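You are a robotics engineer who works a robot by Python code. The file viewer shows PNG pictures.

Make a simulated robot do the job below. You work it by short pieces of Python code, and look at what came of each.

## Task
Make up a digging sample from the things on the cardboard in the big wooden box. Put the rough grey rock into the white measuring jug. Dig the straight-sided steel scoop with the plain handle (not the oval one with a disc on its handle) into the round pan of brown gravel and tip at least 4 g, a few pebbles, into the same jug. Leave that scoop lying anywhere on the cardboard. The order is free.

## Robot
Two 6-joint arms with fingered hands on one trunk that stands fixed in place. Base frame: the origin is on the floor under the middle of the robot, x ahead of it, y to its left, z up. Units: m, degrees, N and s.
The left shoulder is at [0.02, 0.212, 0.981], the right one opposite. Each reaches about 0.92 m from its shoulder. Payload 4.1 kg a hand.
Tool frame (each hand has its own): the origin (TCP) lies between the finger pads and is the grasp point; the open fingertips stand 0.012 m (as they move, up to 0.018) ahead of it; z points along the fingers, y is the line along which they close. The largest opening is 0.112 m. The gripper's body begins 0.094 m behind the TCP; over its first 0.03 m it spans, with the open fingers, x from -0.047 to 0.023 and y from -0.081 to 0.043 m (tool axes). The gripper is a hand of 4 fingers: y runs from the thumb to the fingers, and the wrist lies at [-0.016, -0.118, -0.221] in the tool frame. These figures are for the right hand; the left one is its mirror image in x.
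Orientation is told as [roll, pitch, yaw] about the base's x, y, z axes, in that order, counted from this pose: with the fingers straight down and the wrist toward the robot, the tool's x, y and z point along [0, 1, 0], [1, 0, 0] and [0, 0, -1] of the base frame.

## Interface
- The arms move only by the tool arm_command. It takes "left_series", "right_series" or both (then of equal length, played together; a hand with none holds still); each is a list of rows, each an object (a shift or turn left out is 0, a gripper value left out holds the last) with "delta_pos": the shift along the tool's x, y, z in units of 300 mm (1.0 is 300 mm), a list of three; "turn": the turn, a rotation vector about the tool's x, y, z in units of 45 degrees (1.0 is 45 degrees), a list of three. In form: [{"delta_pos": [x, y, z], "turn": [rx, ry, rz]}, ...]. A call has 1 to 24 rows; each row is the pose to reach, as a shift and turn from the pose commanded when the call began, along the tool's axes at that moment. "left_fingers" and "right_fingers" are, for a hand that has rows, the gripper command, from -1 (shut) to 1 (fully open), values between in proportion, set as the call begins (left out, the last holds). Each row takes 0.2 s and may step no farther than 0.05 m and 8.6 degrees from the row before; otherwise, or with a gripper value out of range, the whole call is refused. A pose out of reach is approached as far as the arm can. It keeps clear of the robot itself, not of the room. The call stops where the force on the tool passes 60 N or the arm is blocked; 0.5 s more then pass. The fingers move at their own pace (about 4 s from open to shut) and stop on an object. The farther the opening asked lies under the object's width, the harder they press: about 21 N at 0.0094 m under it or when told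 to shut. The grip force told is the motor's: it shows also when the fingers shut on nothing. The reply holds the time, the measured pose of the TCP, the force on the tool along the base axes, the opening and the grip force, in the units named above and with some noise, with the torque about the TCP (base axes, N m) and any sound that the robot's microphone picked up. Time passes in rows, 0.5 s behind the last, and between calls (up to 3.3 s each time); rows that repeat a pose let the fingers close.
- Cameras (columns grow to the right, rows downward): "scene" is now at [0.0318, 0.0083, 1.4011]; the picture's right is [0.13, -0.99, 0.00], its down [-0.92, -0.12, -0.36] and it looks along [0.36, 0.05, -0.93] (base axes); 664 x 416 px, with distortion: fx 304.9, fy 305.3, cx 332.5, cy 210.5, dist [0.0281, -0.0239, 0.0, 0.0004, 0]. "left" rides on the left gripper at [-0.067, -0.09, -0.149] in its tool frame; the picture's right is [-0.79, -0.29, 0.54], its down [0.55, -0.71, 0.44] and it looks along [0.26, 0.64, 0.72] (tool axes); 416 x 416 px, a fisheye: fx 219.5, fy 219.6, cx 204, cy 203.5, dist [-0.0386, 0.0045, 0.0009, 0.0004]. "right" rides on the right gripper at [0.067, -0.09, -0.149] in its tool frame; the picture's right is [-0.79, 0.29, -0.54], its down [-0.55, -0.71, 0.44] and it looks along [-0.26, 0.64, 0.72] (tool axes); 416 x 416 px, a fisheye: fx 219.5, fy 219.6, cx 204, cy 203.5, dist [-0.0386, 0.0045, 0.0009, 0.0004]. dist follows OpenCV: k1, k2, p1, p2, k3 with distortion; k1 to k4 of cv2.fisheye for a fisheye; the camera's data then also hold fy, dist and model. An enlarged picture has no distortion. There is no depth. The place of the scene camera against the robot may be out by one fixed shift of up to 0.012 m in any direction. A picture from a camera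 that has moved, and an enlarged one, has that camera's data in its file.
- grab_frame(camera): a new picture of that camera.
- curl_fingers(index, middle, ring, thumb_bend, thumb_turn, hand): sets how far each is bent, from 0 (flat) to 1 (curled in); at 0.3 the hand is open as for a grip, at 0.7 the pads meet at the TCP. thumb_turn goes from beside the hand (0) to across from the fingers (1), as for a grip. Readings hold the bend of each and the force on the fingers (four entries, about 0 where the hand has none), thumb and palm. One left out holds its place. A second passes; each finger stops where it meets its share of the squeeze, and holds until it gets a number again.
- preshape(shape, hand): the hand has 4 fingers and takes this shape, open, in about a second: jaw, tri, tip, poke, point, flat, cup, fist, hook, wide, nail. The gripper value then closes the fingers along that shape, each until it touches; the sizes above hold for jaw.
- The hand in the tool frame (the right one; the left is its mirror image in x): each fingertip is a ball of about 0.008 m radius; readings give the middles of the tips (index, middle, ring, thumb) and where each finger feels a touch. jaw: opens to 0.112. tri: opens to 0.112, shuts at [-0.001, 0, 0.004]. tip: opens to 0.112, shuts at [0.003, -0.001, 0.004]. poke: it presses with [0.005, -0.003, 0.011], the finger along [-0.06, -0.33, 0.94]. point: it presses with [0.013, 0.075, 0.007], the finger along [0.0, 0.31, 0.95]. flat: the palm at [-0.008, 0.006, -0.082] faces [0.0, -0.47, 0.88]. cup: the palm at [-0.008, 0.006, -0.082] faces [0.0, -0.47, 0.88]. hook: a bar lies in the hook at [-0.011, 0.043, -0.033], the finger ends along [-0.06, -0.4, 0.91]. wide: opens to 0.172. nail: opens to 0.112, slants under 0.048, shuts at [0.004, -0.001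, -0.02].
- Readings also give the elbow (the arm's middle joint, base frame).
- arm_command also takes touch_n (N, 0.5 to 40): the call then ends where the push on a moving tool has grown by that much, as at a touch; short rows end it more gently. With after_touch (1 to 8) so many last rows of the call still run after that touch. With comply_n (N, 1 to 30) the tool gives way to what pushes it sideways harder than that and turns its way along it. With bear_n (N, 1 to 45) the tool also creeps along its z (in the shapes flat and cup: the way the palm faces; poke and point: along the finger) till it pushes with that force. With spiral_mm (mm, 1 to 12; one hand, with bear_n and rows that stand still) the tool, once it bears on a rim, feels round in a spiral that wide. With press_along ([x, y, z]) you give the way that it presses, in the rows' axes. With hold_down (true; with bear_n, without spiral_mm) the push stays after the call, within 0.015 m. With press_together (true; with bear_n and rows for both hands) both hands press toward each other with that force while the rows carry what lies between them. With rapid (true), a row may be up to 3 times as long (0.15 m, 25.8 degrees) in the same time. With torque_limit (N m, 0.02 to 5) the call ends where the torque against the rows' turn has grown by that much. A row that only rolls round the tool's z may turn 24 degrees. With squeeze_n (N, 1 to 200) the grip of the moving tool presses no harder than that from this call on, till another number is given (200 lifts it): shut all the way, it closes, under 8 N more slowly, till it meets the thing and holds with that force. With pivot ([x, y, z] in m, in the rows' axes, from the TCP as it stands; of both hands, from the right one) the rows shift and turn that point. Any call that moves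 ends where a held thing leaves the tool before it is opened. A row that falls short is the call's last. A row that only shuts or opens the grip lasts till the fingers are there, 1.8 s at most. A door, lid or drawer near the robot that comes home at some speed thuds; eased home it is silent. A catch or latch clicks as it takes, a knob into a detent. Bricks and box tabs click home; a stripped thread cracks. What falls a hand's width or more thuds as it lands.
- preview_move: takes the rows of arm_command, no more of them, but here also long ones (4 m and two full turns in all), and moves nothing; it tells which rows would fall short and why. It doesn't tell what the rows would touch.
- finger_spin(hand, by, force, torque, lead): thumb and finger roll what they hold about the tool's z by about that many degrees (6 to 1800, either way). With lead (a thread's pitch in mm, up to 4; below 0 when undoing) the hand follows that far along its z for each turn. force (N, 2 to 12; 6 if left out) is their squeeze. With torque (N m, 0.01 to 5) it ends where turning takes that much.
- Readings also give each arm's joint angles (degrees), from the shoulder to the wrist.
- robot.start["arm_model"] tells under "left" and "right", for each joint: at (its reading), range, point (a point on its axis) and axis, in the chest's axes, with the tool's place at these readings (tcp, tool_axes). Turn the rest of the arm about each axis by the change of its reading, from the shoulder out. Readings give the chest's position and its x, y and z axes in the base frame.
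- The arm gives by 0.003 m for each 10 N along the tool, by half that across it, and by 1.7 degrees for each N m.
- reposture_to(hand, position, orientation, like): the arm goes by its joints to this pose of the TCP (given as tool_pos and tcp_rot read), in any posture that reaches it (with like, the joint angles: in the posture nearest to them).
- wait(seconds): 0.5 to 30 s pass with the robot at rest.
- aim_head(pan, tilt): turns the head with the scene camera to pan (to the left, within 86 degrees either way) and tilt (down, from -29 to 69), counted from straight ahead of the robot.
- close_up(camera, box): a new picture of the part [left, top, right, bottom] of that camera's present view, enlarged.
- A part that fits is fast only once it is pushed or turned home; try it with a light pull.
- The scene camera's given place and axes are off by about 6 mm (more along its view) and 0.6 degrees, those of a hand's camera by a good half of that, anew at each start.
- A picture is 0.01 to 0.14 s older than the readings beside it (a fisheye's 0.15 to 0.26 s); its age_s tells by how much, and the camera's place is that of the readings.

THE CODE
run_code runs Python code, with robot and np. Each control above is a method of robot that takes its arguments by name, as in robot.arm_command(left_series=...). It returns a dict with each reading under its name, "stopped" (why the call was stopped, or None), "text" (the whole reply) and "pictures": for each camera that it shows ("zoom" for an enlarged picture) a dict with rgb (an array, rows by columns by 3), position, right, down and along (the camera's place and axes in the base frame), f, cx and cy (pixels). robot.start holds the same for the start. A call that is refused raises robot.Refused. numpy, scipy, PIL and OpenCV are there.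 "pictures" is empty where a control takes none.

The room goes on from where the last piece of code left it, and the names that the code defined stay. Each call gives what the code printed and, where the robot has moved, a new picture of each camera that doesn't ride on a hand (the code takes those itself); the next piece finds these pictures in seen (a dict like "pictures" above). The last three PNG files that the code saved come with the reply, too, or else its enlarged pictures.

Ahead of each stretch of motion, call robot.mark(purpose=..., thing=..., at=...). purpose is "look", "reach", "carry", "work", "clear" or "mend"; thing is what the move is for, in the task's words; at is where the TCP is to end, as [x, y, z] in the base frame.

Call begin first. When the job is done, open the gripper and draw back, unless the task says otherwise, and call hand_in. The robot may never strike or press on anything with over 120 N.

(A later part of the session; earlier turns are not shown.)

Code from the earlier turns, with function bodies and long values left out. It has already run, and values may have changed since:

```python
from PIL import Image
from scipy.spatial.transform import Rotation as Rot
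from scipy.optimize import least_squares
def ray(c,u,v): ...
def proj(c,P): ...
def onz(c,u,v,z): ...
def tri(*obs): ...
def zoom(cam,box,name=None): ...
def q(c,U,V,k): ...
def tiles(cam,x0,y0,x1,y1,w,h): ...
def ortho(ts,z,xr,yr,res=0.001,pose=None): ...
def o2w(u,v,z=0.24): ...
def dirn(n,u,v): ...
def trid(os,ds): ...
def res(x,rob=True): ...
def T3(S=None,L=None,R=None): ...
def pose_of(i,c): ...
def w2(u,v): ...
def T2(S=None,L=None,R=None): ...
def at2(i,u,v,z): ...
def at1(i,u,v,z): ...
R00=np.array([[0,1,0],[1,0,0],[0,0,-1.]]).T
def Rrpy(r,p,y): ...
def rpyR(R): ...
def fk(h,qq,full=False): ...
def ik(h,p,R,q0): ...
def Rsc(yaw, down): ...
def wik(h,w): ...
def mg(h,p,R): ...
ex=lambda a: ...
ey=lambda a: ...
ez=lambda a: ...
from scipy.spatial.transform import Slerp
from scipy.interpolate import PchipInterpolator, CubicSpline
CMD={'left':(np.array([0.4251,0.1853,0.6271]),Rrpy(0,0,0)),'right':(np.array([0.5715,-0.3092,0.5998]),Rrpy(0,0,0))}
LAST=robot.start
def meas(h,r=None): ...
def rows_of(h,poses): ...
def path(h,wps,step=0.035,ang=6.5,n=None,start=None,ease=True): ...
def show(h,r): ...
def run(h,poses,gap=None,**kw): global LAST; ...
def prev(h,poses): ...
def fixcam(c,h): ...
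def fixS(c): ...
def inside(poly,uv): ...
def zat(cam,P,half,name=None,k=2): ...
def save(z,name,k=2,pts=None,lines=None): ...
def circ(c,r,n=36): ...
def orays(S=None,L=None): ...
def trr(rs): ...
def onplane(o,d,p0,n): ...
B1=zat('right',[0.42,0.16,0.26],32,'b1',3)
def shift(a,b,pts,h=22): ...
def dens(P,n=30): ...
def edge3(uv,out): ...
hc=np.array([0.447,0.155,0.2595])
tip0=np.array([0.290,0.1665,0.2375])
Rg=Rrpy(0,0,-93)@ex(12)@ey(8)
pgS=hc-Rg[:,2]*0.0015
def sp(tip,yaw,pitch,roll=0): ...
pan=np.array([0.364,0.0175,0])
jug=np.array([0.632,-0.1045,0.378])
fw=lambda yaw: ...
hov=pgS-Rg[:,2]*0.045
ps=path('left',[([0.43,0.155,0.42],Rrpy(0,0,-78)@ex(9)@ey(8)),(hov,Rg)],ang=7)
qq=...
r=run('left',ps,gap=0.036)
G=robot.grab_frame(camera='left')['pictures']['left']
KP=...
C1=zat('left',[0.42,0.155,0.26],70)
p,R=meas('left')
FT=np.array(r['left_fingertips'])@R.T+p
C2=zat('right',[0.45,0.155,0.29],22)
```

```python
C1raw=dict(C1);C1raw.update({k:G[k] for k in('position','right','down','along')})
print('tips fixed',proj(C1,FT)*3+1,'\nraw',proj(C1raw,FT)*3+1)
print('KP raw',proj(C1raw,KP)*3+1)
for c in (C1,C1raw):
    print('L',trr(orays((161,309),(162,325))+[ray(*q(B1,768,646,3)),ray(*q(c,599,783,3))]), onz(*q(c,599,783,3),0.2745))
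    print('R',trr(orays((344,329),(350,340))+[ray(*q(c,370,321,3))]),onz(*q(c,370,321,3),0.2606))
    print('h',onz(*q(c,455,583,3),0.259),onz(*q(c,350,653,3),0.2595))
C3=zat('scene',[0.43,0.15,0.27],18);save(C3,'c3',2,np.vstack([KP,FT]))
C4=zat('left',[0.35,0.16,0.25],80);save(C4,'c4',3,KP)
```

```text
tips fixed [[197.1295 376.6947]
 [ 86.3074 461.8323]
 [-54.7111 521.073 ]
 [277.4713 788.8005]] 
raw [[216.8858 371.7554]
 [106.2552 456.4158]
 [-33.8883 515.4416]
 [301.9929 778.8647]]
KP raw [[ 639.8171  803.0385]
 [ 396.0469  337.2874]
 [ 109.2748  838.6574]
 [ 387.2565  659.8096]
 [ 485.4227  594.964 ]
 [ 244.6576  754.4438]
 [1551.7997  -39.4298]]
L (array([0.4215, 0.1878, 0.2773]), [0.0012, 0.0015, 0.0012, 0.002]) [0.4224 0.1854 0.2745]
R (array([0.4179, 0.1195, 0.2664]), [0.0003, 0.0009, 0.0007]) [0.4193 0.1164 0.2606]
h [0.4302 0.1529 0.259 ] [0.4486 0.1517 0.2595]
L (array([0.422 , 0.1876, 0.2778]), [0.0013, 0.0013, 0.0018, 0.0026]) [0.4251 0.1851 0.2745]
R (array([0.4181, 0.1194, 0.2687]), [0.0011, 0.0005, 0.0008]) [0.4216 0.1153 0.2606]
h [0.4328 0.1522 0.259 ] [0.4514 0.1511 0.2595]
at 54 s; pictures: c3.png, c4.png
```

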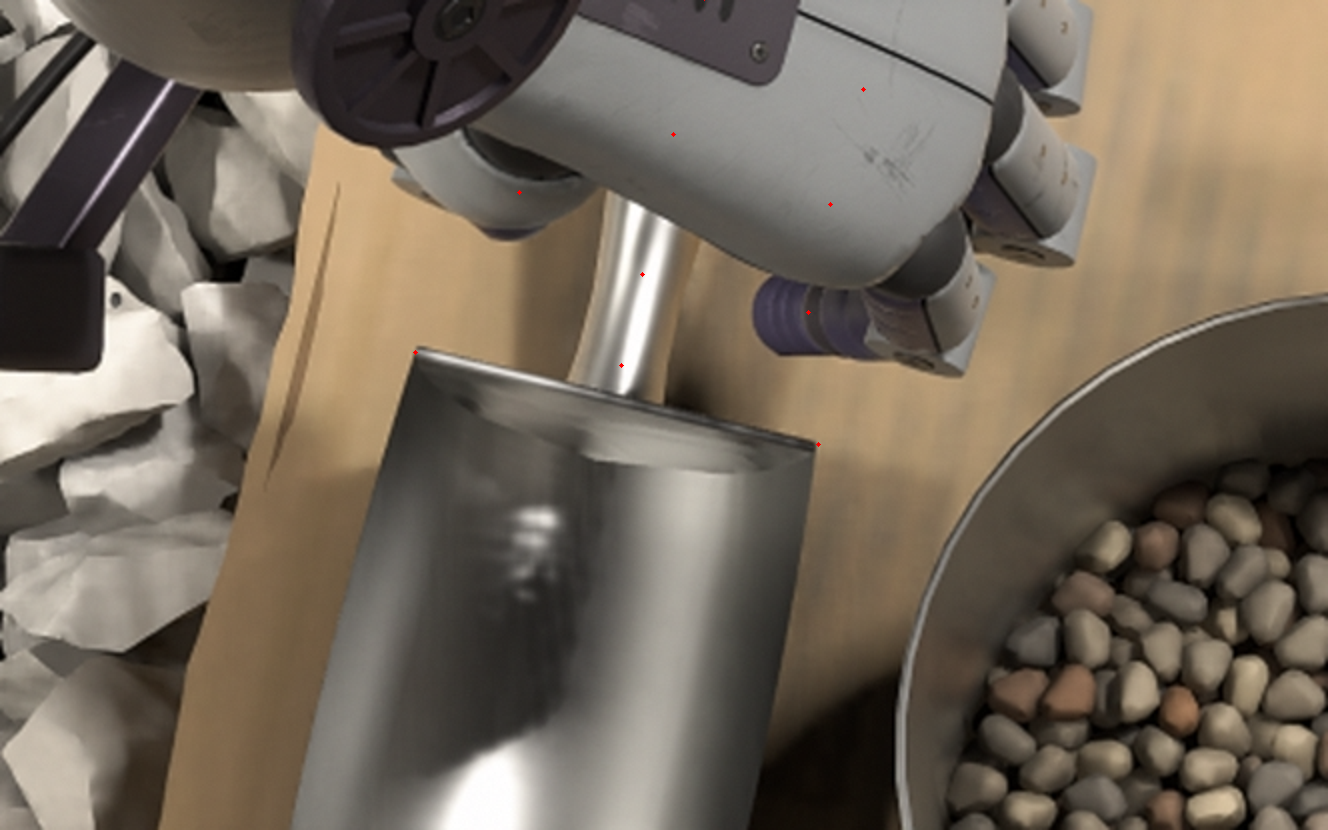

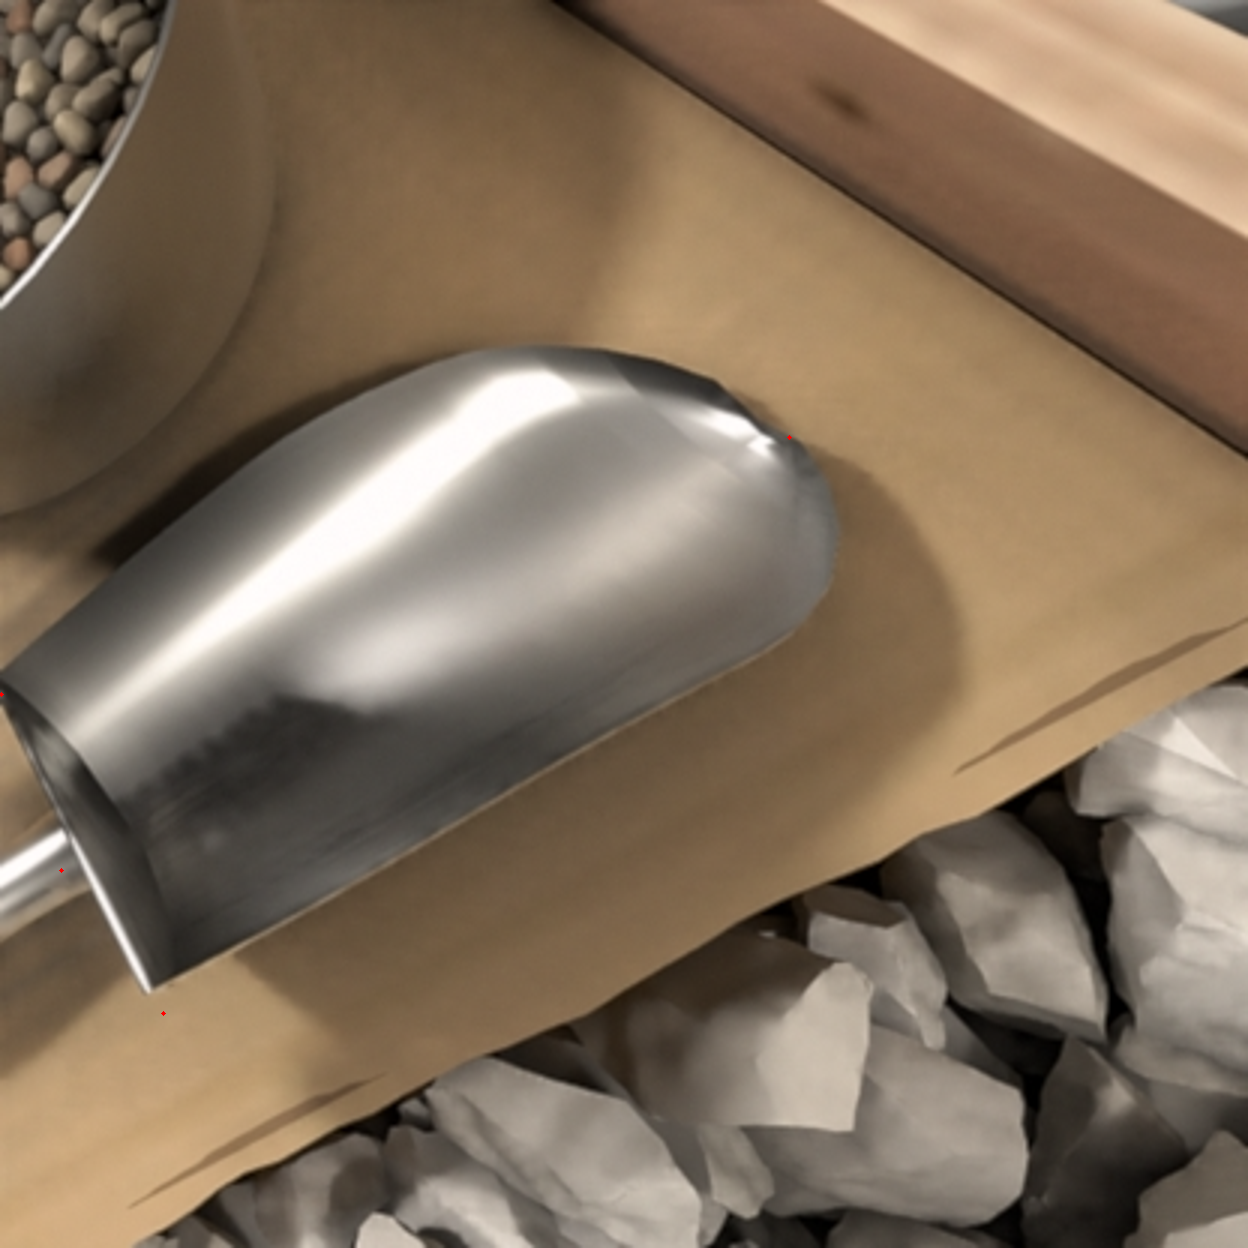

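```python
OFF=np.array([0.0005,-0.003,0])
pg3=pgS+OFF+[0,0,-0.0005]
robot.mark(purpose='reach',thing='straight-sided steel scoop',at=pg3.tolist())
r=run('left',path('left',[(pg3,Rg)],n=8))
p,R=meas('left');FT=np.array(r['left_fingertips'])@R.T+p
C1=zat('left',[0.435,0.152,0.26],60);save(C1,'c1',2,KP+OFF)
C2=zat('right',[0.45,0.155,0.26],20);save(C2,'c2',2,np.vstack([KP,FT]))
print(pg3)
```

```text
t 56.4 stopped None
   left_tool_pos [0.4473, 0.1506, 0.2594]
   left_tcp_rot [8.3, 12.3, -93.0]
   left_force [0.4, 0.3, -0.7]
   left_wrist_torque [0.01, 0.0, 0.02]
   left_finger_gap 0.0368
   left_gripper_force 0.1
   left_shape jaw
   left_bend [0.57, 0.57, 0.57, 0.57, 1.0]
   left_finger forces [0.0, 0.0, 0.0, 0.0, 0.0, 0.0]
   left_fingertips [[-0.0082, 0.026, 0.0036], [0.0111, 0.0255, 0.005], [0.0306, 0.026, -0.0005], [0.0008, -0.0271, 0.0027]]
   left_joint angles [25.0, 112.4, 0.0, 62.7, -108.2, -7.4, -14.0]
   left joints allow a turn about the tool's z of [0.0, 0.0]
  | left joints allow a turn about the tool's z of: [0.0, 0.0]
[0.4473 0.1517 0.2605]
at 57 s; pictures: scene, c1.png, c2.png
```

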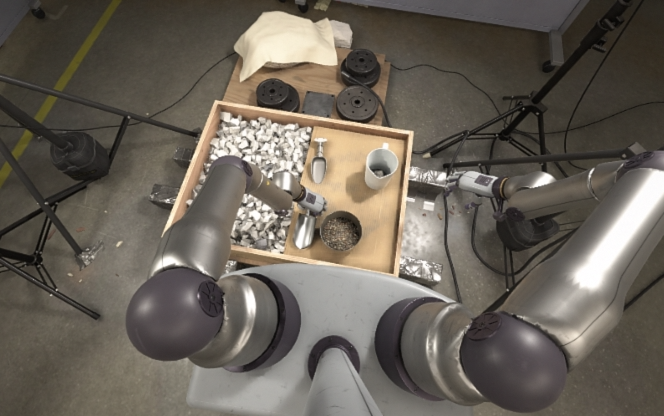

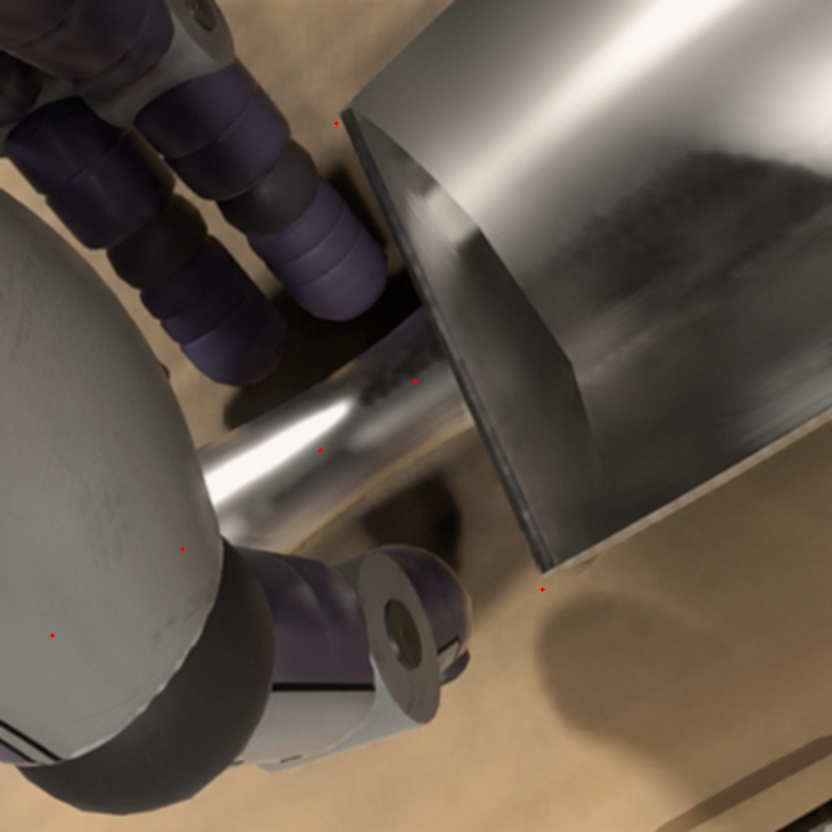

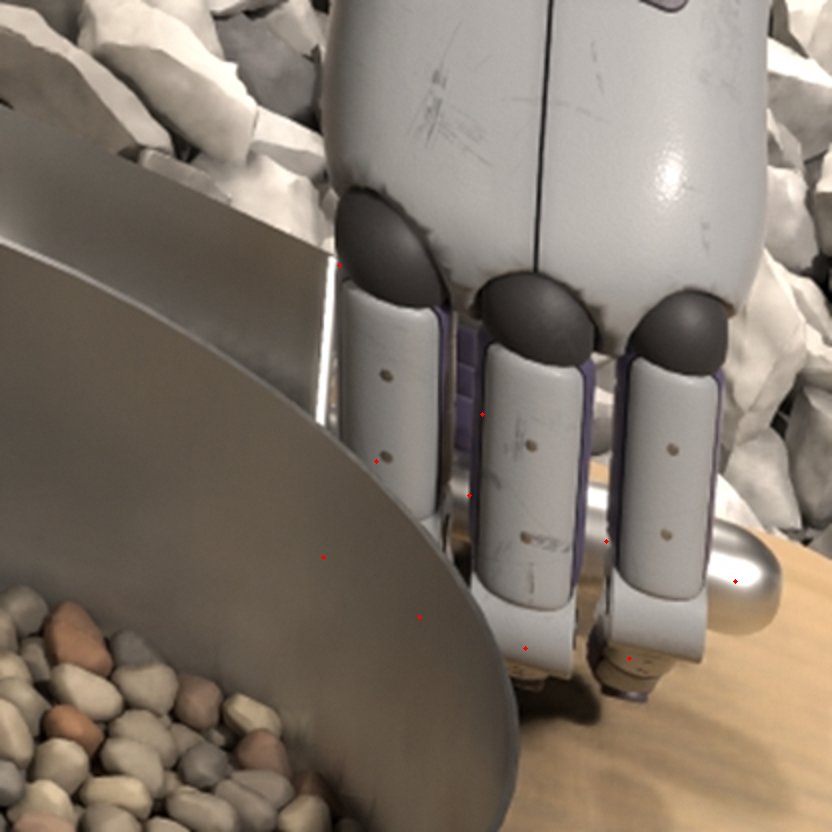

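```python
BOXS=[190,120,410,340]
REF0=fixcam(zoom('left',BOXS),'left');REF0_pose=meas('left')
r=run('left',[CMD['left']]*7,gap=0,squeeze_n=200)
REF1=fixcam(zoom('left',BOXS),'left');save(REF0,'ref0',2);save(REF1,'ref1',2)
G=robot.grab_frame(camera='left')['pictures']['left'];Image.fromarray(G['rgb']).resize((832,832),Image.BICUBIC).save('g.png')
```

```text
t 64.0 stopped None
   left_tool_pos [0.4475, 0.1506, 0.259]
   left_tcp_rot [8.3, 12.1, -93.0]
   left_force [0.4, 0.6, -1.1]
   left_mean force [0.04, 0.09, 0.22]
   left_wrist_torque [0.01, -0.02, -0.02]
   left_finger_gap 0.0098
   left_gripper_force 21.0
   left_shape jaw
   left_bend [0.7, 0.69, 0.69, 0.64, 1.0]
   left_finger forces [11.1, 5.5, 2.4, 0.0, 19.5, 0.0]
   left_fingertips [[-0.0068, 0.0091, 0.0039], [0.0111, 0.0096, 0.0033], [0.0294, 0.0113, -0.0012], [-0.0006, -0.0164, 0.0027]]
   left_touch [[-0.0085, 0.0062, 0.0001], [0.0109, 0.0049, 0.0008], [0.0292, 0.0048, 0.0002], [0.0002, -0.0093, 0.0026]]
   left_joint angles [25.2, 112.5, 0.0, 62.4, -109.4, -7.6, -13.0]
   left joints allow a turn about the tool's z of [0.0, 0.0]
  | left joints allow a turn about the tool's z of: [0.0, 0.0]
at 65 s; pictures: scene, ref0.png, ref1.png, g.png
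```

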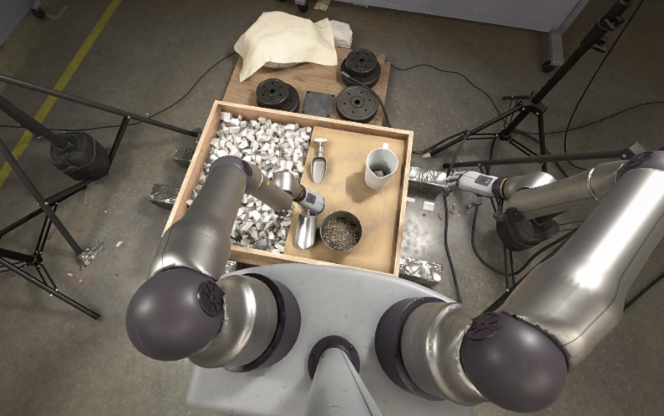

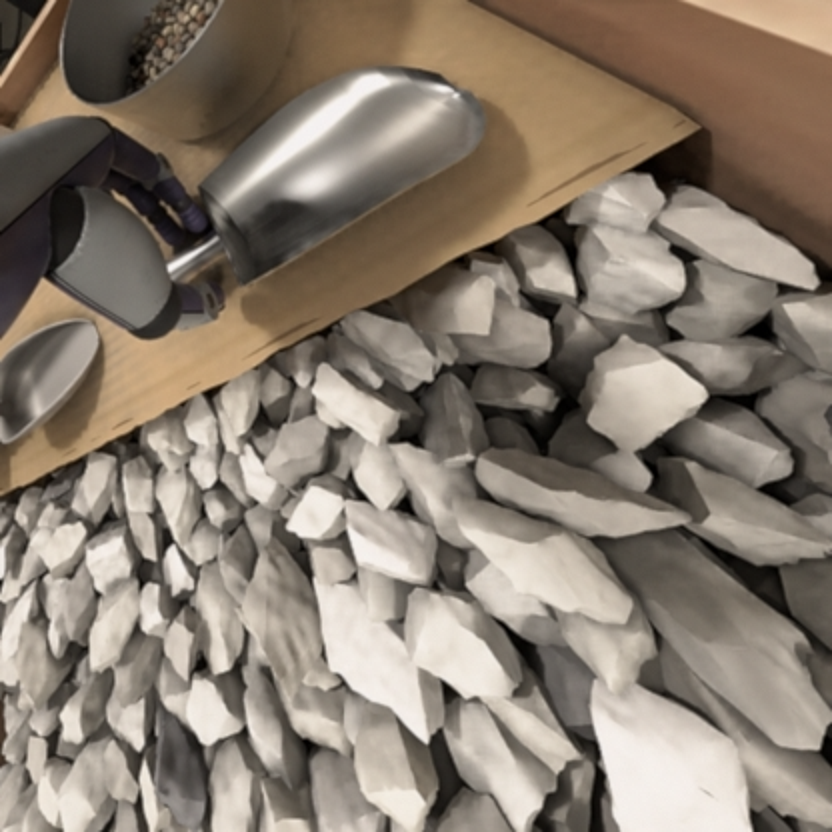

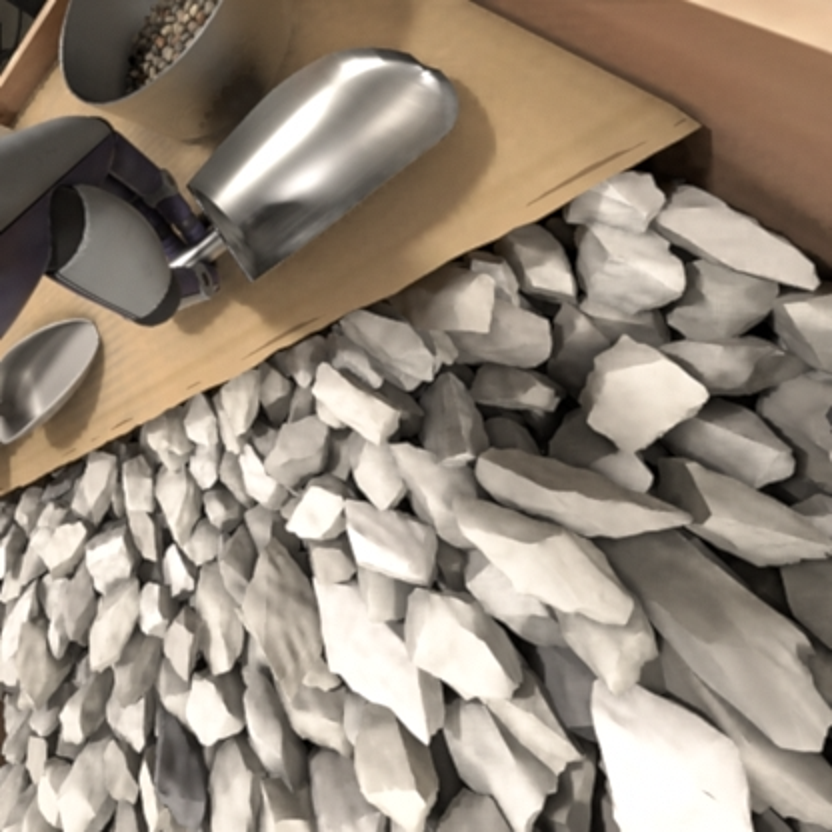

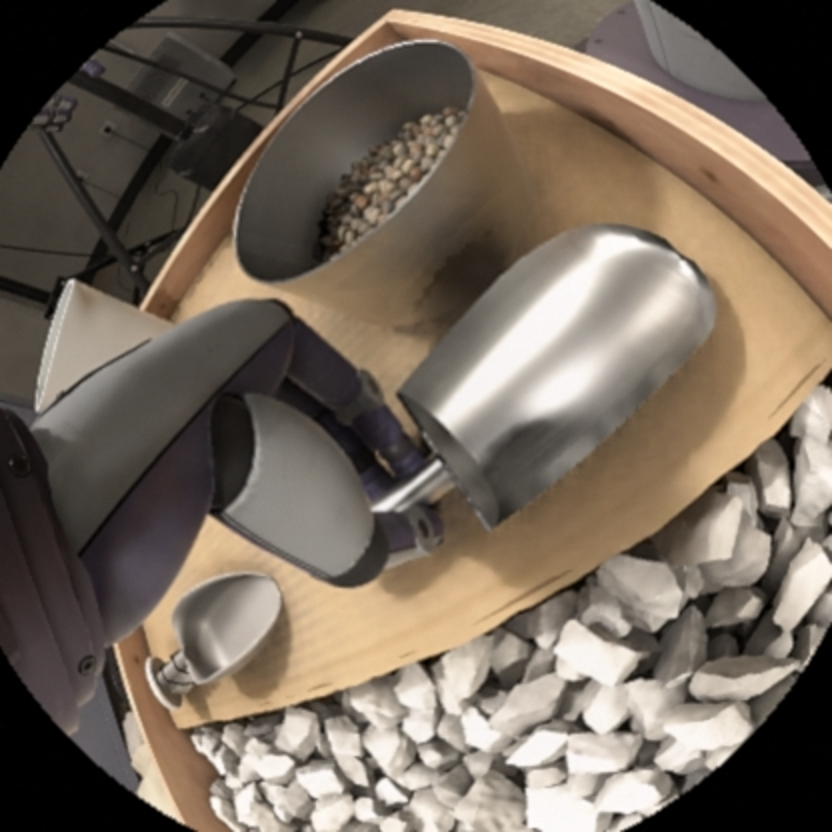

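```python
Rs0=Rrpy(0,0,-93)@ex(10)
KW=dict(BL=[0.4218,0.1885,0.2765],BR=[0.4187,0.1197,0.2645],tip=tip0,grip=[0.447,0.155,0.2598],ball=[0.4984,0.152,0.2635])
KS={k:Rs0.T@(np.array(v)-tip0) for k,v in KW.items()};print(KS)
def totool(c,pose):
    p,R=pose;d=dict(c);d.update(position=R.T@(c['position']-p),right=R.T@c['right'],down=R.T@c['down'],along=R.T@c['along']);return d
T0=totool(REF0,REF0_pose);T1=totool(REF1,meas('left'));print(T0['position'],T1['position'],T0['along'],T1['along'])
print(proj(REF0,np.array([KW[k] for k in('BL','BR','tip')])+OFF)*2)
def fit(obs,grip=(0,-0.002,0.001),wg=0.002):
    def f(x):
        R=Rot.from_rotvec(x[3:]).as_matrix();out=[(x[:3]+R@KS['grip']-grip)/wg]
        for k,(o,d),w in obs: out.append(np.cross(x[:3]+R@KS[k]-o,d)/w)
        return np.concatenate(out)
    s=least_squares(f,[-.157,0,0,0,0,0]);R=Rot.from_rotvec(s.x[3:]).as_matrix()
    print('tip in tool',s.x[:3],'rot',np.degrees(s.x[3:]),'res',abs(s.fun).max());return s.x[:3],R
fit([('BL',ray(*q(T0,243,285,2)),.001),('BR',ray(*q(T0,198,186,2)),.001),('tip',ray(*q(T0,456,86,2)),.002)])
tt,Rt=fit([('BL',ray(*q(T1,252,281,2)),.001),('BR',ray(*q(T1,187,186,2)),.001),('tip',ray(*q(T1,424,65,2)),.002)])
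Rst=Rt.T;pst=-Rt.T@tt
def spose(pose):
    p,R=pose;Rs=R@Rst.T;tip=p-Rs@pst
    a=Rot.from_matrix(R00.T@Rs).as_euler('ZYX',degrees=True);return tip,-a[0],a[1],a[2]
print(spose(CMD['left']))
def spath(keys,n,ease=True,w=None):
    t,y,pt,ro=spose(CMD['left']);K=np.array([np.r_[t,y,pt,ro]]+[np.r_[k[0],k[1:]] for k in keys])
    PP=np.array([sp(k[:3],*k[3:])[0] for k in K])
    d=np.maximum.reduce([np.linalg.norm(np.diff(K[:,:3],axis=0),axis=1)/.035,np.linalg.norm(np.diff(PP,axis=0),axis=1)/.035,np.linalg.norm(np.diff(K[:,3:],axis=0),axis=1)/6.5]) if w is None else np.array(w,float)
    s=np.r_[0,np.cumsum(d)];f=PchipInterpolator(s,K);t=np.arange(1,n+1)/n
    a=0.2;u=np.where(t<a,t*t/(2*a),np.where(t>1-a,1-a-(1-t)**2/(2*a),t-a/2))/(1-a) if ease else t
    return [sp(k[:3],*k[3:]) for k in f(u*s[-1])]
panA=pan+OFF
t,y,pt,ro=spose(CMD['left']);GRIPPOSE=CMD['left'];SP_REST=(t,y,pt,ro)
ps=spath([(t+[0,0.002,0.03],y,pt+6,ro),(t+[0.02,-0.01,0.085],y,20,ro),(panA+[0.02,0,0.345],-90,42,0)],16)
qq=LAST['left_joint angles']
for a in ps: qq,e=ik('left',*a,qq);print(spose(a)[0],qq,e)
print(prev('left',ps))
```

```text
{'BL': array([ 0.1305, -0.0352, -0.0334]), 'BR': array([ 0.131 ,  0.0347, -0.0335]), 'tip': array([0., 0., 0.]), 'grip': array([ 0.1574, -0.0007, -0.0225]), 'ball': array([ 0.2089, -0.001 , -0.0262])}
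[-0.0702 -0.0903 -0.1469] [-0.0704 -0.0898 -0.1473] [0.2602 0.646  0.7173] [0.2605 0.6436 0.7195]
[[238.4912 288.7157]
 [193.0686 186.0241]
 [456.8799  90.9723]]
tip in tool [-0.1609  0.0029  0.0002] rot [ 0.236  -8.5702 -1.4586] res 1.00528232970154
tip in tool [-0.1593  0.0206 -0.0045] rot [-8.7995 -9.5857 -7.3823] res 0.9717017496777697
(array([0.2883, 0.1435, 0.2389]), np.float64(-86.11344031452057), np.float64(-0.7336687211097263), np.float64(2.7503258117809106))
[0.2883 0.1438 0.2412] [ 23.3 111.3   0.   65.1 -95.4  -7.2 -25.2] 0.0
[0.2883 0.1446 0.2482] [ 19.5 109.    0.   69.5 -68.1  -7.9 -49.3] 0.0
[0.2883 0.1453 0.2597] [ 16.6 105.8   0.   74.6 -46.8 -10.5 -68.7] 0.0
[0.2885 0.1454 0.2739] [ 14.7 102.1   0.   81.  -32.3 -15.3 -82.7] 0.0
[0.2913 0.1439 0.2894] [ 13.2  98.7   0.   87.7 -24.3 -21.2 -90.9] 0.0
[0.2964 0.1411 0.3047] [ 11.7  95.7   0.   94.  -19.7 -27.6 -95.7] 0.0
[0.3028 0.1372 0.3173] [ 10.3  93.5   0.   99.3 -16.9 -33.9 -98.9] 0.0
[0.3095 0.1325 0.3249] [   9.    92.4    0.   103.1  -15.1  -39.8 -101.1] 0.0
[0.3173 0.1244 0.33  ] [   7.4   92.1    0.   105.9  -13.8  -45.3 -102.6] 0.0
[0.3267 0.1116 0.3346] [   5.1   92.3    0.   107.8  -12.7  -50.5 -103.5] 0.0
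[0.3376 0.0947 0.3385] [   2.2   92.9    0.   108.9  -11.6  -55.2 -103.9] 0.0
[0.3499 0.0743 0.3416] [  -1.2   93.9    0.   109.1  -10.5  -59.2 -103.9] 0.0
[0.3634 0.0512 0.3438] [  -5.    95.3    0.   108.3   -9.3  -62.6 -103.6] 0.0
[0.3749 0.0313 0.3448] [  -8.    96.5    0.   107.    -8.4  -64.6 -103.3] 0.0
[0.3821 0.0188 0.345 ] [  -9.8   97.3    0.   105.9   -7.8  -65.6 -103.1] 0.0
[0.3845 0.0145 0.345 ] [ -10.4   97.5    0.   105.5   -7.6  -65.9 -103. ] 0.0
every row is in reach
left fingertips at the last pose, as now bent (base frame): [[0.485, 0.005, 0.459], [0.496, 0.001, 0.472], [0.504, -0.004, 0.488], [0.488, 0.028, 0.47]]
at 68 s; pictures: scene
```

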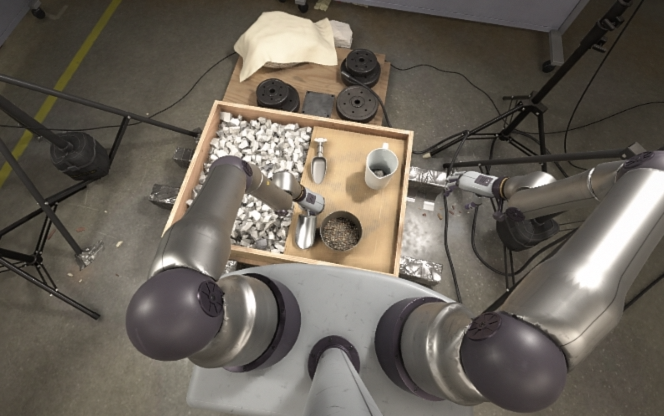

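```python
robot.mark(purpose='carry',thing='straight-sided steel scoop',at=sp(panA+[0.025,0,0.27],-90,52)[0].tolist())
ps=spath([(t+[0,0.002,0.03],y,pt+6,ro),(np.array([0.312,0.132,0.335]),y,24,ro)],11)
r=run('left',ps)
# outline model of the scoop
prof=[(0,0,0),(0.002,0.010,-0.0015),(0.007,0.020,-0.006),(0.014,0.028,-0.014),(0.025,0.034,-0.024),(0.04,0.036,-0.032),(0.06,0.037,-0.036),(0.095,0.0365,-0.036),(0.131,0.035,-0.0335)]
OUT=np.array(prof+[(a,-b,c) for a,b,c in prof[1:]]+[KS['ball'],(0.131,0,0),(0.065,0,0)])
def scoopW(pose=None):
    p,R=pose or meas('left');Rs=R@Rst.T;return (OUT-pst)@Rs.T+p
BOXS=[185,100,365,280]
def views(n=''):
    W=scoopW()
    a=fixcam(zoom('left',BOXS),'left');save(a,'vl'+n,2,W)
    b=zat('right',W[:-3].mean(0)*.7+W[-3]*.3,48);save(b,'vr'+n,2,W-OFF)
    c=zat('scene',W[:-3].mean(0),32);save(c,'vs'+n,1,W-OFF)
    return a,b,c
VA=views()
```

```text
t 71.2 stopped None
   left_tool_pos [0.4474, 0.1378, 0.4197]
   left_tcp_rot [33.4, 14.0, -87.2]
   left_force [0.6, -0.5, -1.0]
   left_wrist_torque [-0.04, -0.03, 0.01]
   left_finger_gap 0.0003
   left_gripper_force 15.3
   left_shape jaw
   left_bend [0.71, 0.71, 0.69, 0.69, 1.0]
   left_finger forces [0.1, 0.1, 0.0, 0.0, 0.1, 0.0]
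   left_fingertips [[-0.0055, 0.0021, 0.004], [0.0112, 0.0042, 0.0045], [0.0295, 0.0112, 0.0], [0.0023, -0.0054, 0.001]]
   left_joint angles [8.1, 91.4, 0.0, 107.7, -13.3, -46.4, -103.6]
   left joints allow a turn about the tool's z of [30.0, -100.0]
  | left joints allow a turn about the tool's z of: [30.0, -100.0]
at 73 s; pictures: scene, vl.png, vr.png, vs.png
```

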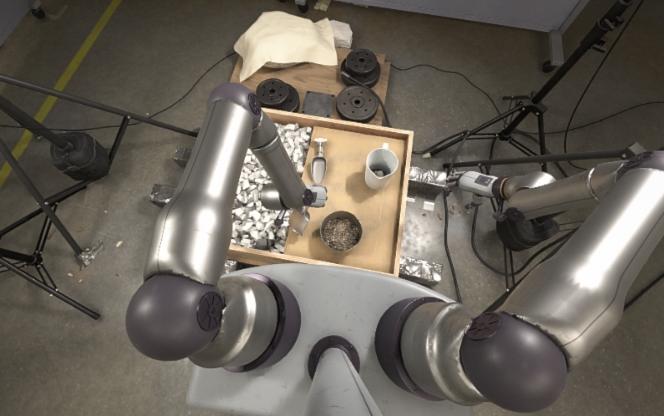

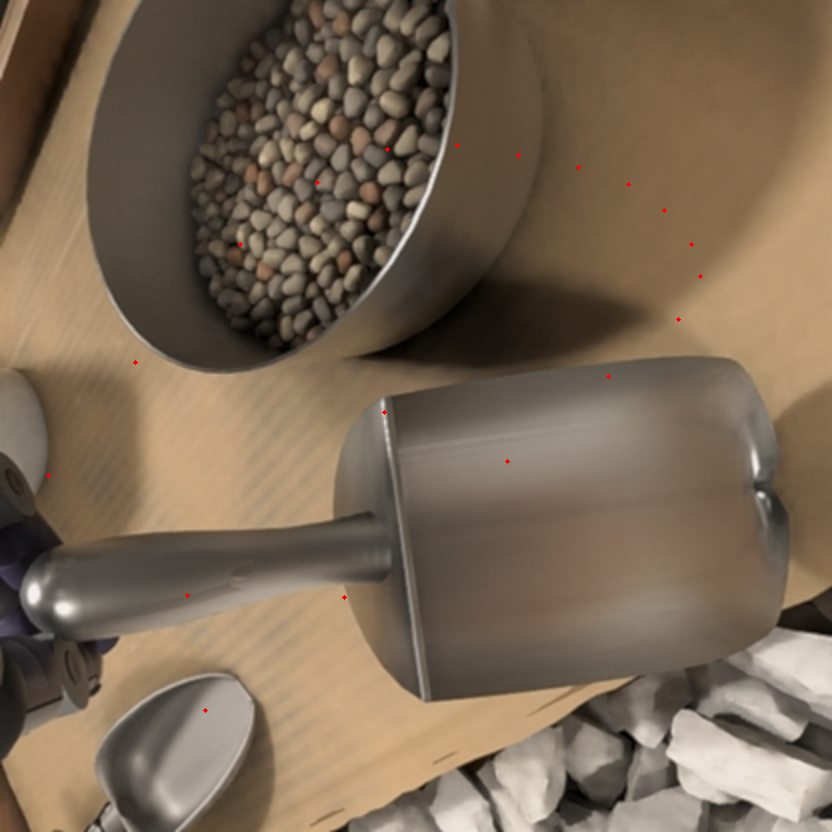

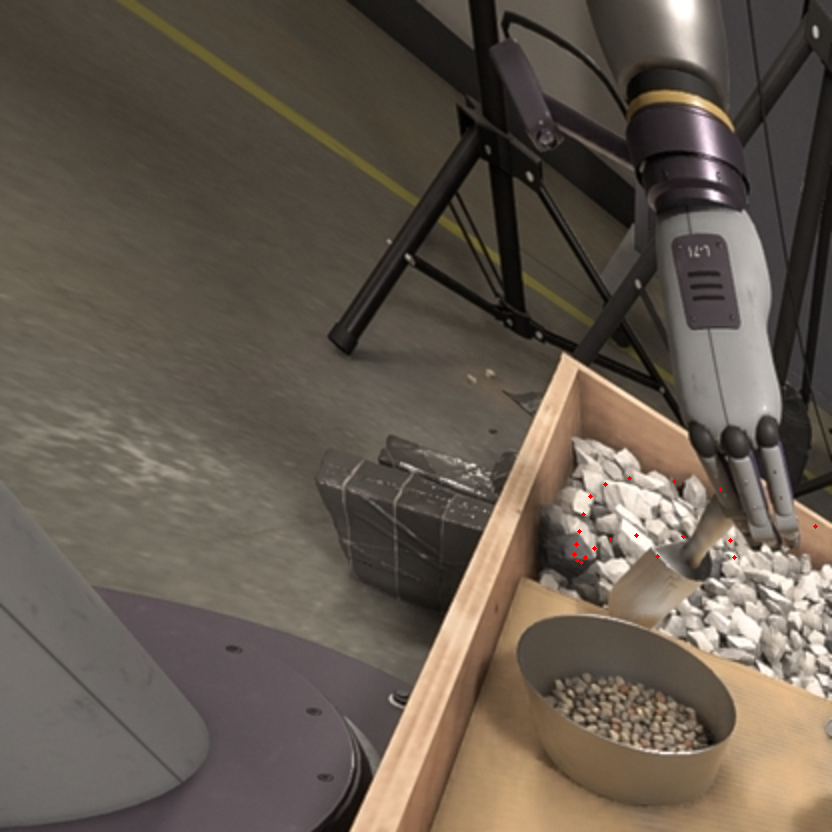

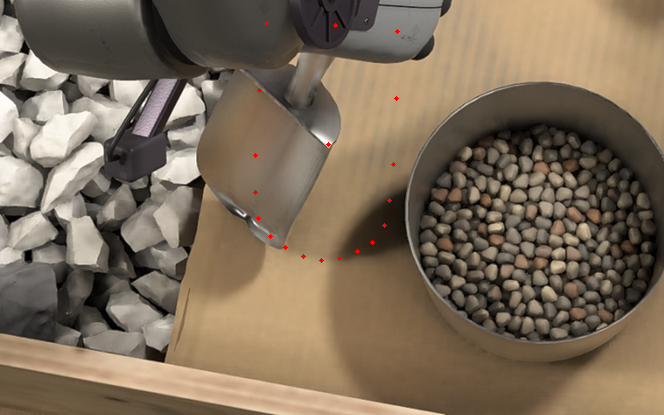

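```python
a,b,c=VA
cS=dict(c);cS['position']=c['position']+OFF
def fitW(obs,x0):
    def f(x):
        R=Rrpy(0,0,x[3])@ey(x[4])@ex(x[5]);return np.concatenate([np.cross(x[:3]+R@KS[k]-o,d)/w for k,(o,d),w in obs])
    s=least_squares(f,x0,x_scale=[.01,.01,.01,5,5,5]);print('tip,yaw,pitch,roll',s.x,'res',np.linalg.norm(s.fun.reshape(-1,3),axis=1));return s.x
X=fitW([('BL',ray(*q(a,426,700,2)),.001),('BR',ray(*q(a,386,398,2)),.001),('tip',ray(*q(a,778,490,2)),.002),('ball',ray(*q(a,66,592,2)),.001),('BL',ray(cS,237,68),.002),('BR',ray(cS,325,147),.002),('tip',ray(cS,245,228),.002)],[.33,.16,.24,-90,60,0])
Rs=Rrpy(0,0,X[3])@ey(X[4])@ex(X[5]);p,R=meas('left')
for k in KS: w=X[:3]+Rs@KS[k];print(k,w,'tool',R.T@(w-p))
print(R.T@Rs)
W=OUT@Rs.T+X[:3]
G=fixcam(robot.grab_frame(camera='left')['pictures']['left'],'left');save(G,'g',2,W)
D1=zat('left',p,35,'d1',2)
D2=zat('right',p+[-0.03,0,-0.02],26);save(D2,'d2',2,W-OFF)
```

```text
tip,yaw,pitch,roll [   0.3542    0.1917    0.2367 -129.0778   56.5219    2.5943] res [0.5961 0.2588 1.304  0.2126 1.0691 0.8042 1.4224]
BL [0.4087 0.1908 0.3648] tool [-0.0668 -0.0399  0.0357]
BR [0.3668 0.1349 0.3635] tool [-0.0974  0.0126  0.0013]
tip [0.3542 0.1917 0.2367] tool [-0.181  -0.0124  0.1103]
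grip [0.4068 0.1485 0.3804] tool [-0.0561 -0.0028  0.0124]
ball [0.4266 0.1327 0.4254] tool [-0.014   0.0026 -0.017 ]
[[ 0.8374 -0.4442  0.3184]
 [ 0.1555  0.7522  0.6403]
 [-0.5239 -0.4867  0.699 ]]
at 77 s; pictures: g.png, d1.png, d2.png
```

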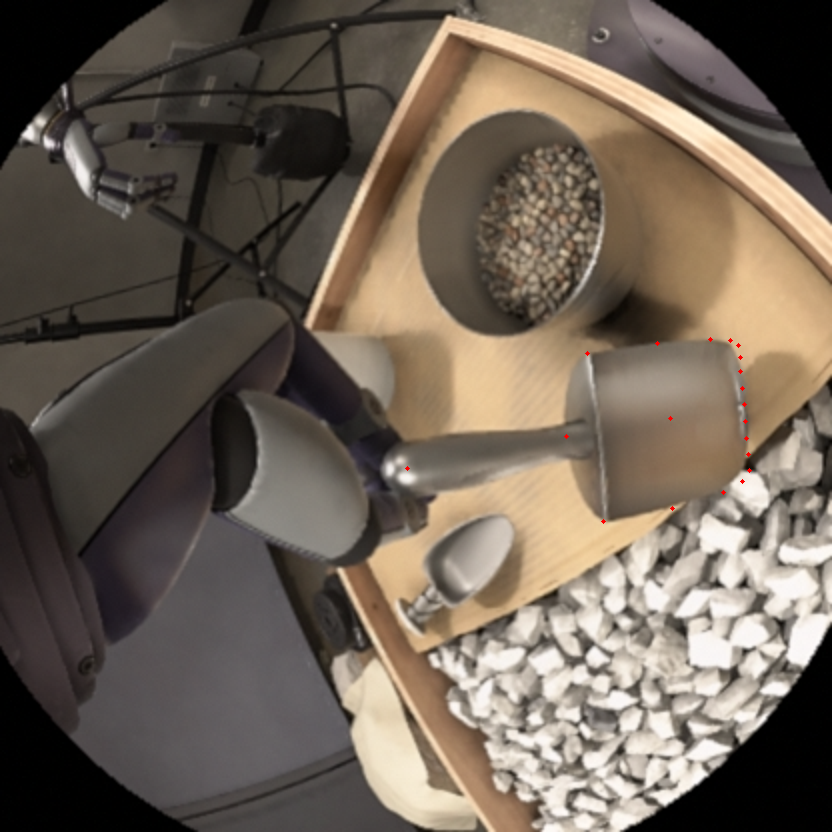

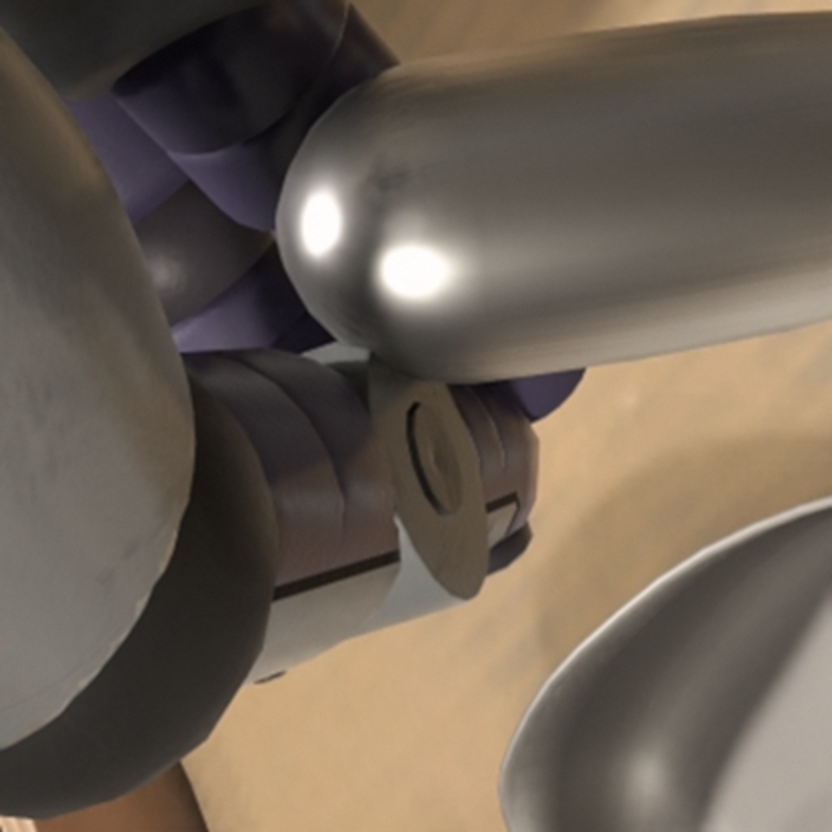

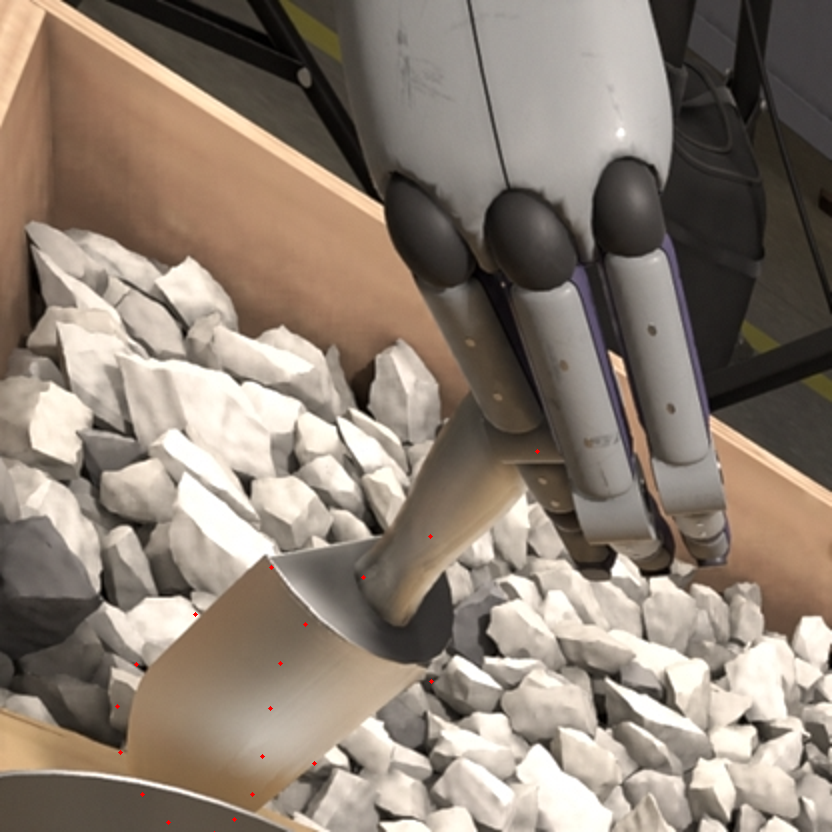

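```python
tipN=X[:3].copy();pN,RN=CMD['left']
def haxis(s): return KS['grip']+(KS['ball']-KS['grip'])*(s-KS['grip'][0])/(KS['ball'][0]-KS['grip'][0])
RsN=Rrpy(0,0,X[3])@ey(X[4])@ex(X[5])
s0=0.221;V0=RN.T@(tipN+RsN@haxis(s0)-pN);print(V0)
V1=np.array([-0.004,0.004,-0.019])
Rend=Rrpy(0,0,-114)@ey(36)@ex(40)
sl=Slerp([0,1],Rot.from_matrix([RN,Rend]));print(np.degrees(Rot.from_matrix(RN.T@Rend).magnitude()))
sm=lambda t:(lambda u:u*u*(3-2*u))(np.clip(t,0,1))
ps=[];qq=LAST['left_joint angles']
for t_ in np.arange(1,23)/22:
    a_=sm(t_/0.55);b_=sm((t_-0.25)/0.75)
    Rs=Rrpy(0,0,X[3]+(-114-X[3])*b_)@ey(X[4]+(25-X[4])*b_)@ex(X[5]*(1-b_));R=sl(b_).as_matrix()
    s_=s0+(0.178-s0)*a_+(0.163-0.178)*b_
    p=tipN+Rs@haxis(s_)-R@(V0+(V1-V0)*b_);ps.append((p,R))
    qq,e=ik('left',p,R,qq)
    print(p,qq,e,*[k+str((R.T@(tipN+Rs@KS[k]-p)).round(3)) for k in('ball','BL','BR')])
print(prev('left',ps))
```

```text
[-0.0049  0.0051 -0.0229]
20.377389608788196
[0.4471 0.1389 0.4205] [   8.5   91.2    0.   107.7  -14.   -46.1 -103.5] 0.0 ball[-0.014  0.004 -0.016] BL[-0.067 -0.039  0.036] BR[-0.098  0.014  0.002]
[0.4462 0.1396 0.4184] [   8.8   91.4    0.   107.5  -14.2  -46.2 -103.6] 0.0 ball[-0.012  0.004 -0.018] BL[-0.065 -0.039  0.035] BR[-0.096  0.014  0.001]
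[0.4449 0.1406 0.4154] [   9.2   91.8    0.   107.3  -14.4  -46.2 -103.8] 0.0 ball[-0.009  0.004 -0.02 ] BL[-0.062 -0.038  0.033] BR[-0.093  0.014 -0.001]
[0.4432 0.142  0.4116] [   9.7   92.3    0.   106.9  -14.7  -46.3 -104.1] 0.0 ball[-0.006  0.005 -0.022] BL[-0.058 -0.038  0.03 ] BR[-0.089  0.015 -0.004]
[0.4413 0.1435 0.4072] [  10.2   92.8    0.   106.5  -15.1  -46.4 -104.4] 0.0 ball[-0.002  0.005 -0.025] BL[-0.054 -0.037  0.028] BR[-0.085  0.015 -0.007]
[0.4395 0.145  0.4025] [  10.8   93.4    0.   105.9  -15.4  -46.4 -104.7] 0.0 ball[ 0.003  0.006 -0.028] BL[-0.05  -0.037  0.024] BR[-0.081  0.016 -0.01 ]
[0.4392 0.1459 0.3968] [  11.1   94.3    0.   104.9  -15.2  -46.3 -105.4] 0.0 ball[ 0.007  0.007 -0.031] BL[-0.046 -0.036  0.021] BR[-0.076  0.017 -0.014]
[0.4404 0.1462 0.3904] [  11.1   95.3    0.   103.5  -14.7  -46.2 -106.3] 0.0 ball[ 0.012  0.007 -0.034] BL[-0.043 -0.036  0.017] BR[-0.072  0.017 -0.018]
[0.4429 0.1461 0.3837] [  10.9   96.4    0.   101.8  -13.7  -45.9 -107.5] 0.0 ball[ 0.017  0.008 -0.035] BL[-0.04  -0.035  0.013] BR[-0.067  0.018 -0.023]
[0.4464 0.1456 0.377 ] [  10.5   97.6    0.    99.8  -12.5  -45.5 -108.8] 0.0 ball[ 0.022  0.008 -0.036] BL[-0.037 -0.035  0.009] BR[-0.063  0.019 -0.028]
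[0.451  0.1448 0.3706] [   9.9   98.9    0.    97.6  -10.9  -45.1 -110.4] 0.0 ball[ 0.026  0.008 -0.036] BL[-0.036 -0.034  0.006] BR[-0.059  0.02  -0.032]
[0.4566 0.1438 0.3648] [   9.1  100.1    0.    95.3   -9.2  -44.5 -112.2] 0.0 ball[ 0.029  0.008 -0.035] BL[-0.035 -0.034  0.003] BR[-0.056  0.02  -0.036]
[0.4628 0.1428 0.3593] [   8.4  101.3    0.    92.8   -7.3  -43.9 -114. ] 0.0 ball[ 0.031  0.008 -0.033] BL[-0.036 -0.034  0.001] BR[-0.054  0.021 -0.039]
[0.469  0.1423 0.3534] [   7.7  102.6    0.    90.1   -5.5  -43.2 -116.1] 0.0 ball[ 0.033  0.008 -0.03 ] BL[-0.036 -0.034 -0.001] BR[-0.051  0.021 -0.042]
[0.4748 0.1421 0.3473] [   7.2  104.     0.    87.3   -3.7  -42.4 -118.2] 0.0 ball[ 0.035  0.008 -0.028] BL[-0.036 -0.034 -0.003] BR[-0.048  0.021 -0.045]
[0.4801 0.1424 0.3412] [   6.8  105.3    0.    84.6   -2.   -41.7 -120.4] 0.0 ball[ 0.037  0.008 -0.025] BL[-0.036 -0.034 -0.005] BR[-0.045  0.021 -0.047]
[0.4848 0.1429 0.3354] [   6.5  106.6    0.    82.    -0.5  -41.1 -122.5] 0.0 ball[ 0.038  0.007 -0.023] BL[-0.035 -0.033 -0.006] BR[-0.042  0.021 -0.049]
[0.4888 0.1437 0.3301] [   6.3  107.8    0.    79.6    0.8  -40.5 -124.4] 0.0 ball[ 0.04   0.007 -0.02 ] BL[-0.035 -0.033 -0.007] BR[-0.039  0.021 -0.051]
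[0.492  0.1445 0.3256] [   6.2  108.9    0.    77.5    1.9  -40.  -126.1] 0.0 ball[ 0.04   0.007 -0.018] BL[-0.035 -0.033 -0.008] BR[-0.037  0.021 -0.053]
[0.4943 0.1453 0.3221] [   6.2  109.7    0.    75.9    2.7  -39.7 -127.4] 0.0 ball[ 0.041  0.007 -0.016] BL[-0.034 -0.033 -0.009] BR[-0.035  0.021 -0.054]
[0.4957 0.1458 0.3198] [   6.1  110.2    0.    74.8    3.2  -39.4 -128.3] 0.0 ball[ 0.042  0.007 -0.015] BL[-0.034 -0.033 -0.009] BR[-0.034  0.021 -0.054]
[0.4962 0.146  0.319 ] [   6.1  110.4    0.    74.5    3.4  -39.3 -128.6] 0.0 ball[ 0.042  0.007 -0.015] BL[-0.034 -0.033 -0.009] BR[-0.033  0.02  -0.054]
every row is in reach
left fingertips at the last pose, as now bent (base frame): [[0.494, 0.146, 0.311], [0.507, 0.14, 0.321], [0.518, 0.129, 0.332], [0.499, 0.15, 0.321]]
at 81 s; pictures: scene
```

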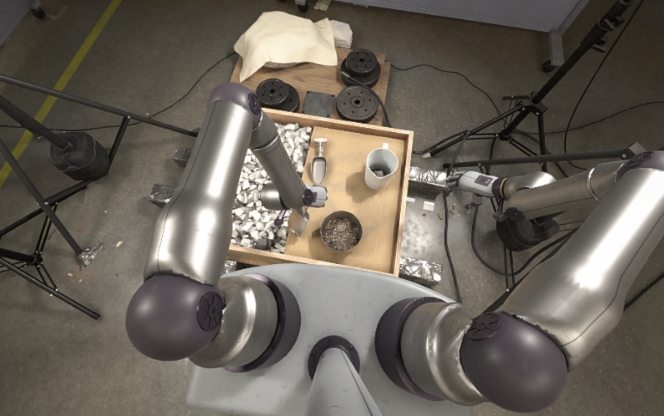

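```python
robot.mark(purpose='mend',thing='straight-sided steel scoop',at=ps[-1][0].tolist())
MP=ps
r=run('left',MP[1:10])
def look3(W=None,half=30):
    p,R=meas('left')
    G=fixcam(robot.grab_frame(camera='left')['pictures']['left'],'left')
    a=fixcam(zoom('left',[160,130,380,300]),'left');save(a,'vl',3,W)
    b=zat('right',p+[-0.04,0,-0.02],half);save(b,'vr',2,None if W is None else W-OFF)
    c=zat('scene',p+[-0.06,0,-0.06],32);save(c,'vs',1,None if W is None else W-OFF)
    return a,b,c
VA=look3()
```

```text
t 82.9 stopped None
   left_tool_pos [0.4448, 0.1439, 0.3767]
   left_tcp_rot [35.2, 17.1, -87.5]
   left_force [0.1, 0.1, 0.4]
   left_wrist_torque [0.02, 0.02, 0.02]
   left_finger_gap 0.0003
   left_gripper_force 9.5
   left_shape jaw
   left_bend [0.71, 0.71, 0.7, 0.71, 1.0]
   left_finger forces [1.7, 0.0, 0.0, 0.0, 1.3, 0.0]
   left_fingertips [[-0.0055, 0.0021, 0.004], [0.0116, 0.0023, 0.0048], [0.0289, 0.0083, 0.0003], [0.0023, -0.0054, 0.002]]
   left_touch [[-0.0076, 0.0067, -0.0317], None, None, [-0.0018, -0.0115, -0.0309]]
   left_joint angles [10.3, 97.8, 0.0, 100.0, -12.2, -46.0, -109.1]
   left joints allow a turn about the tool's z of [30.0, -70.0]
  | left joints allow a turn about the tool's z of: [30.0, -70.0]
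at 85 s; pictures: scene, vl.png, vr.png, vs.png
```

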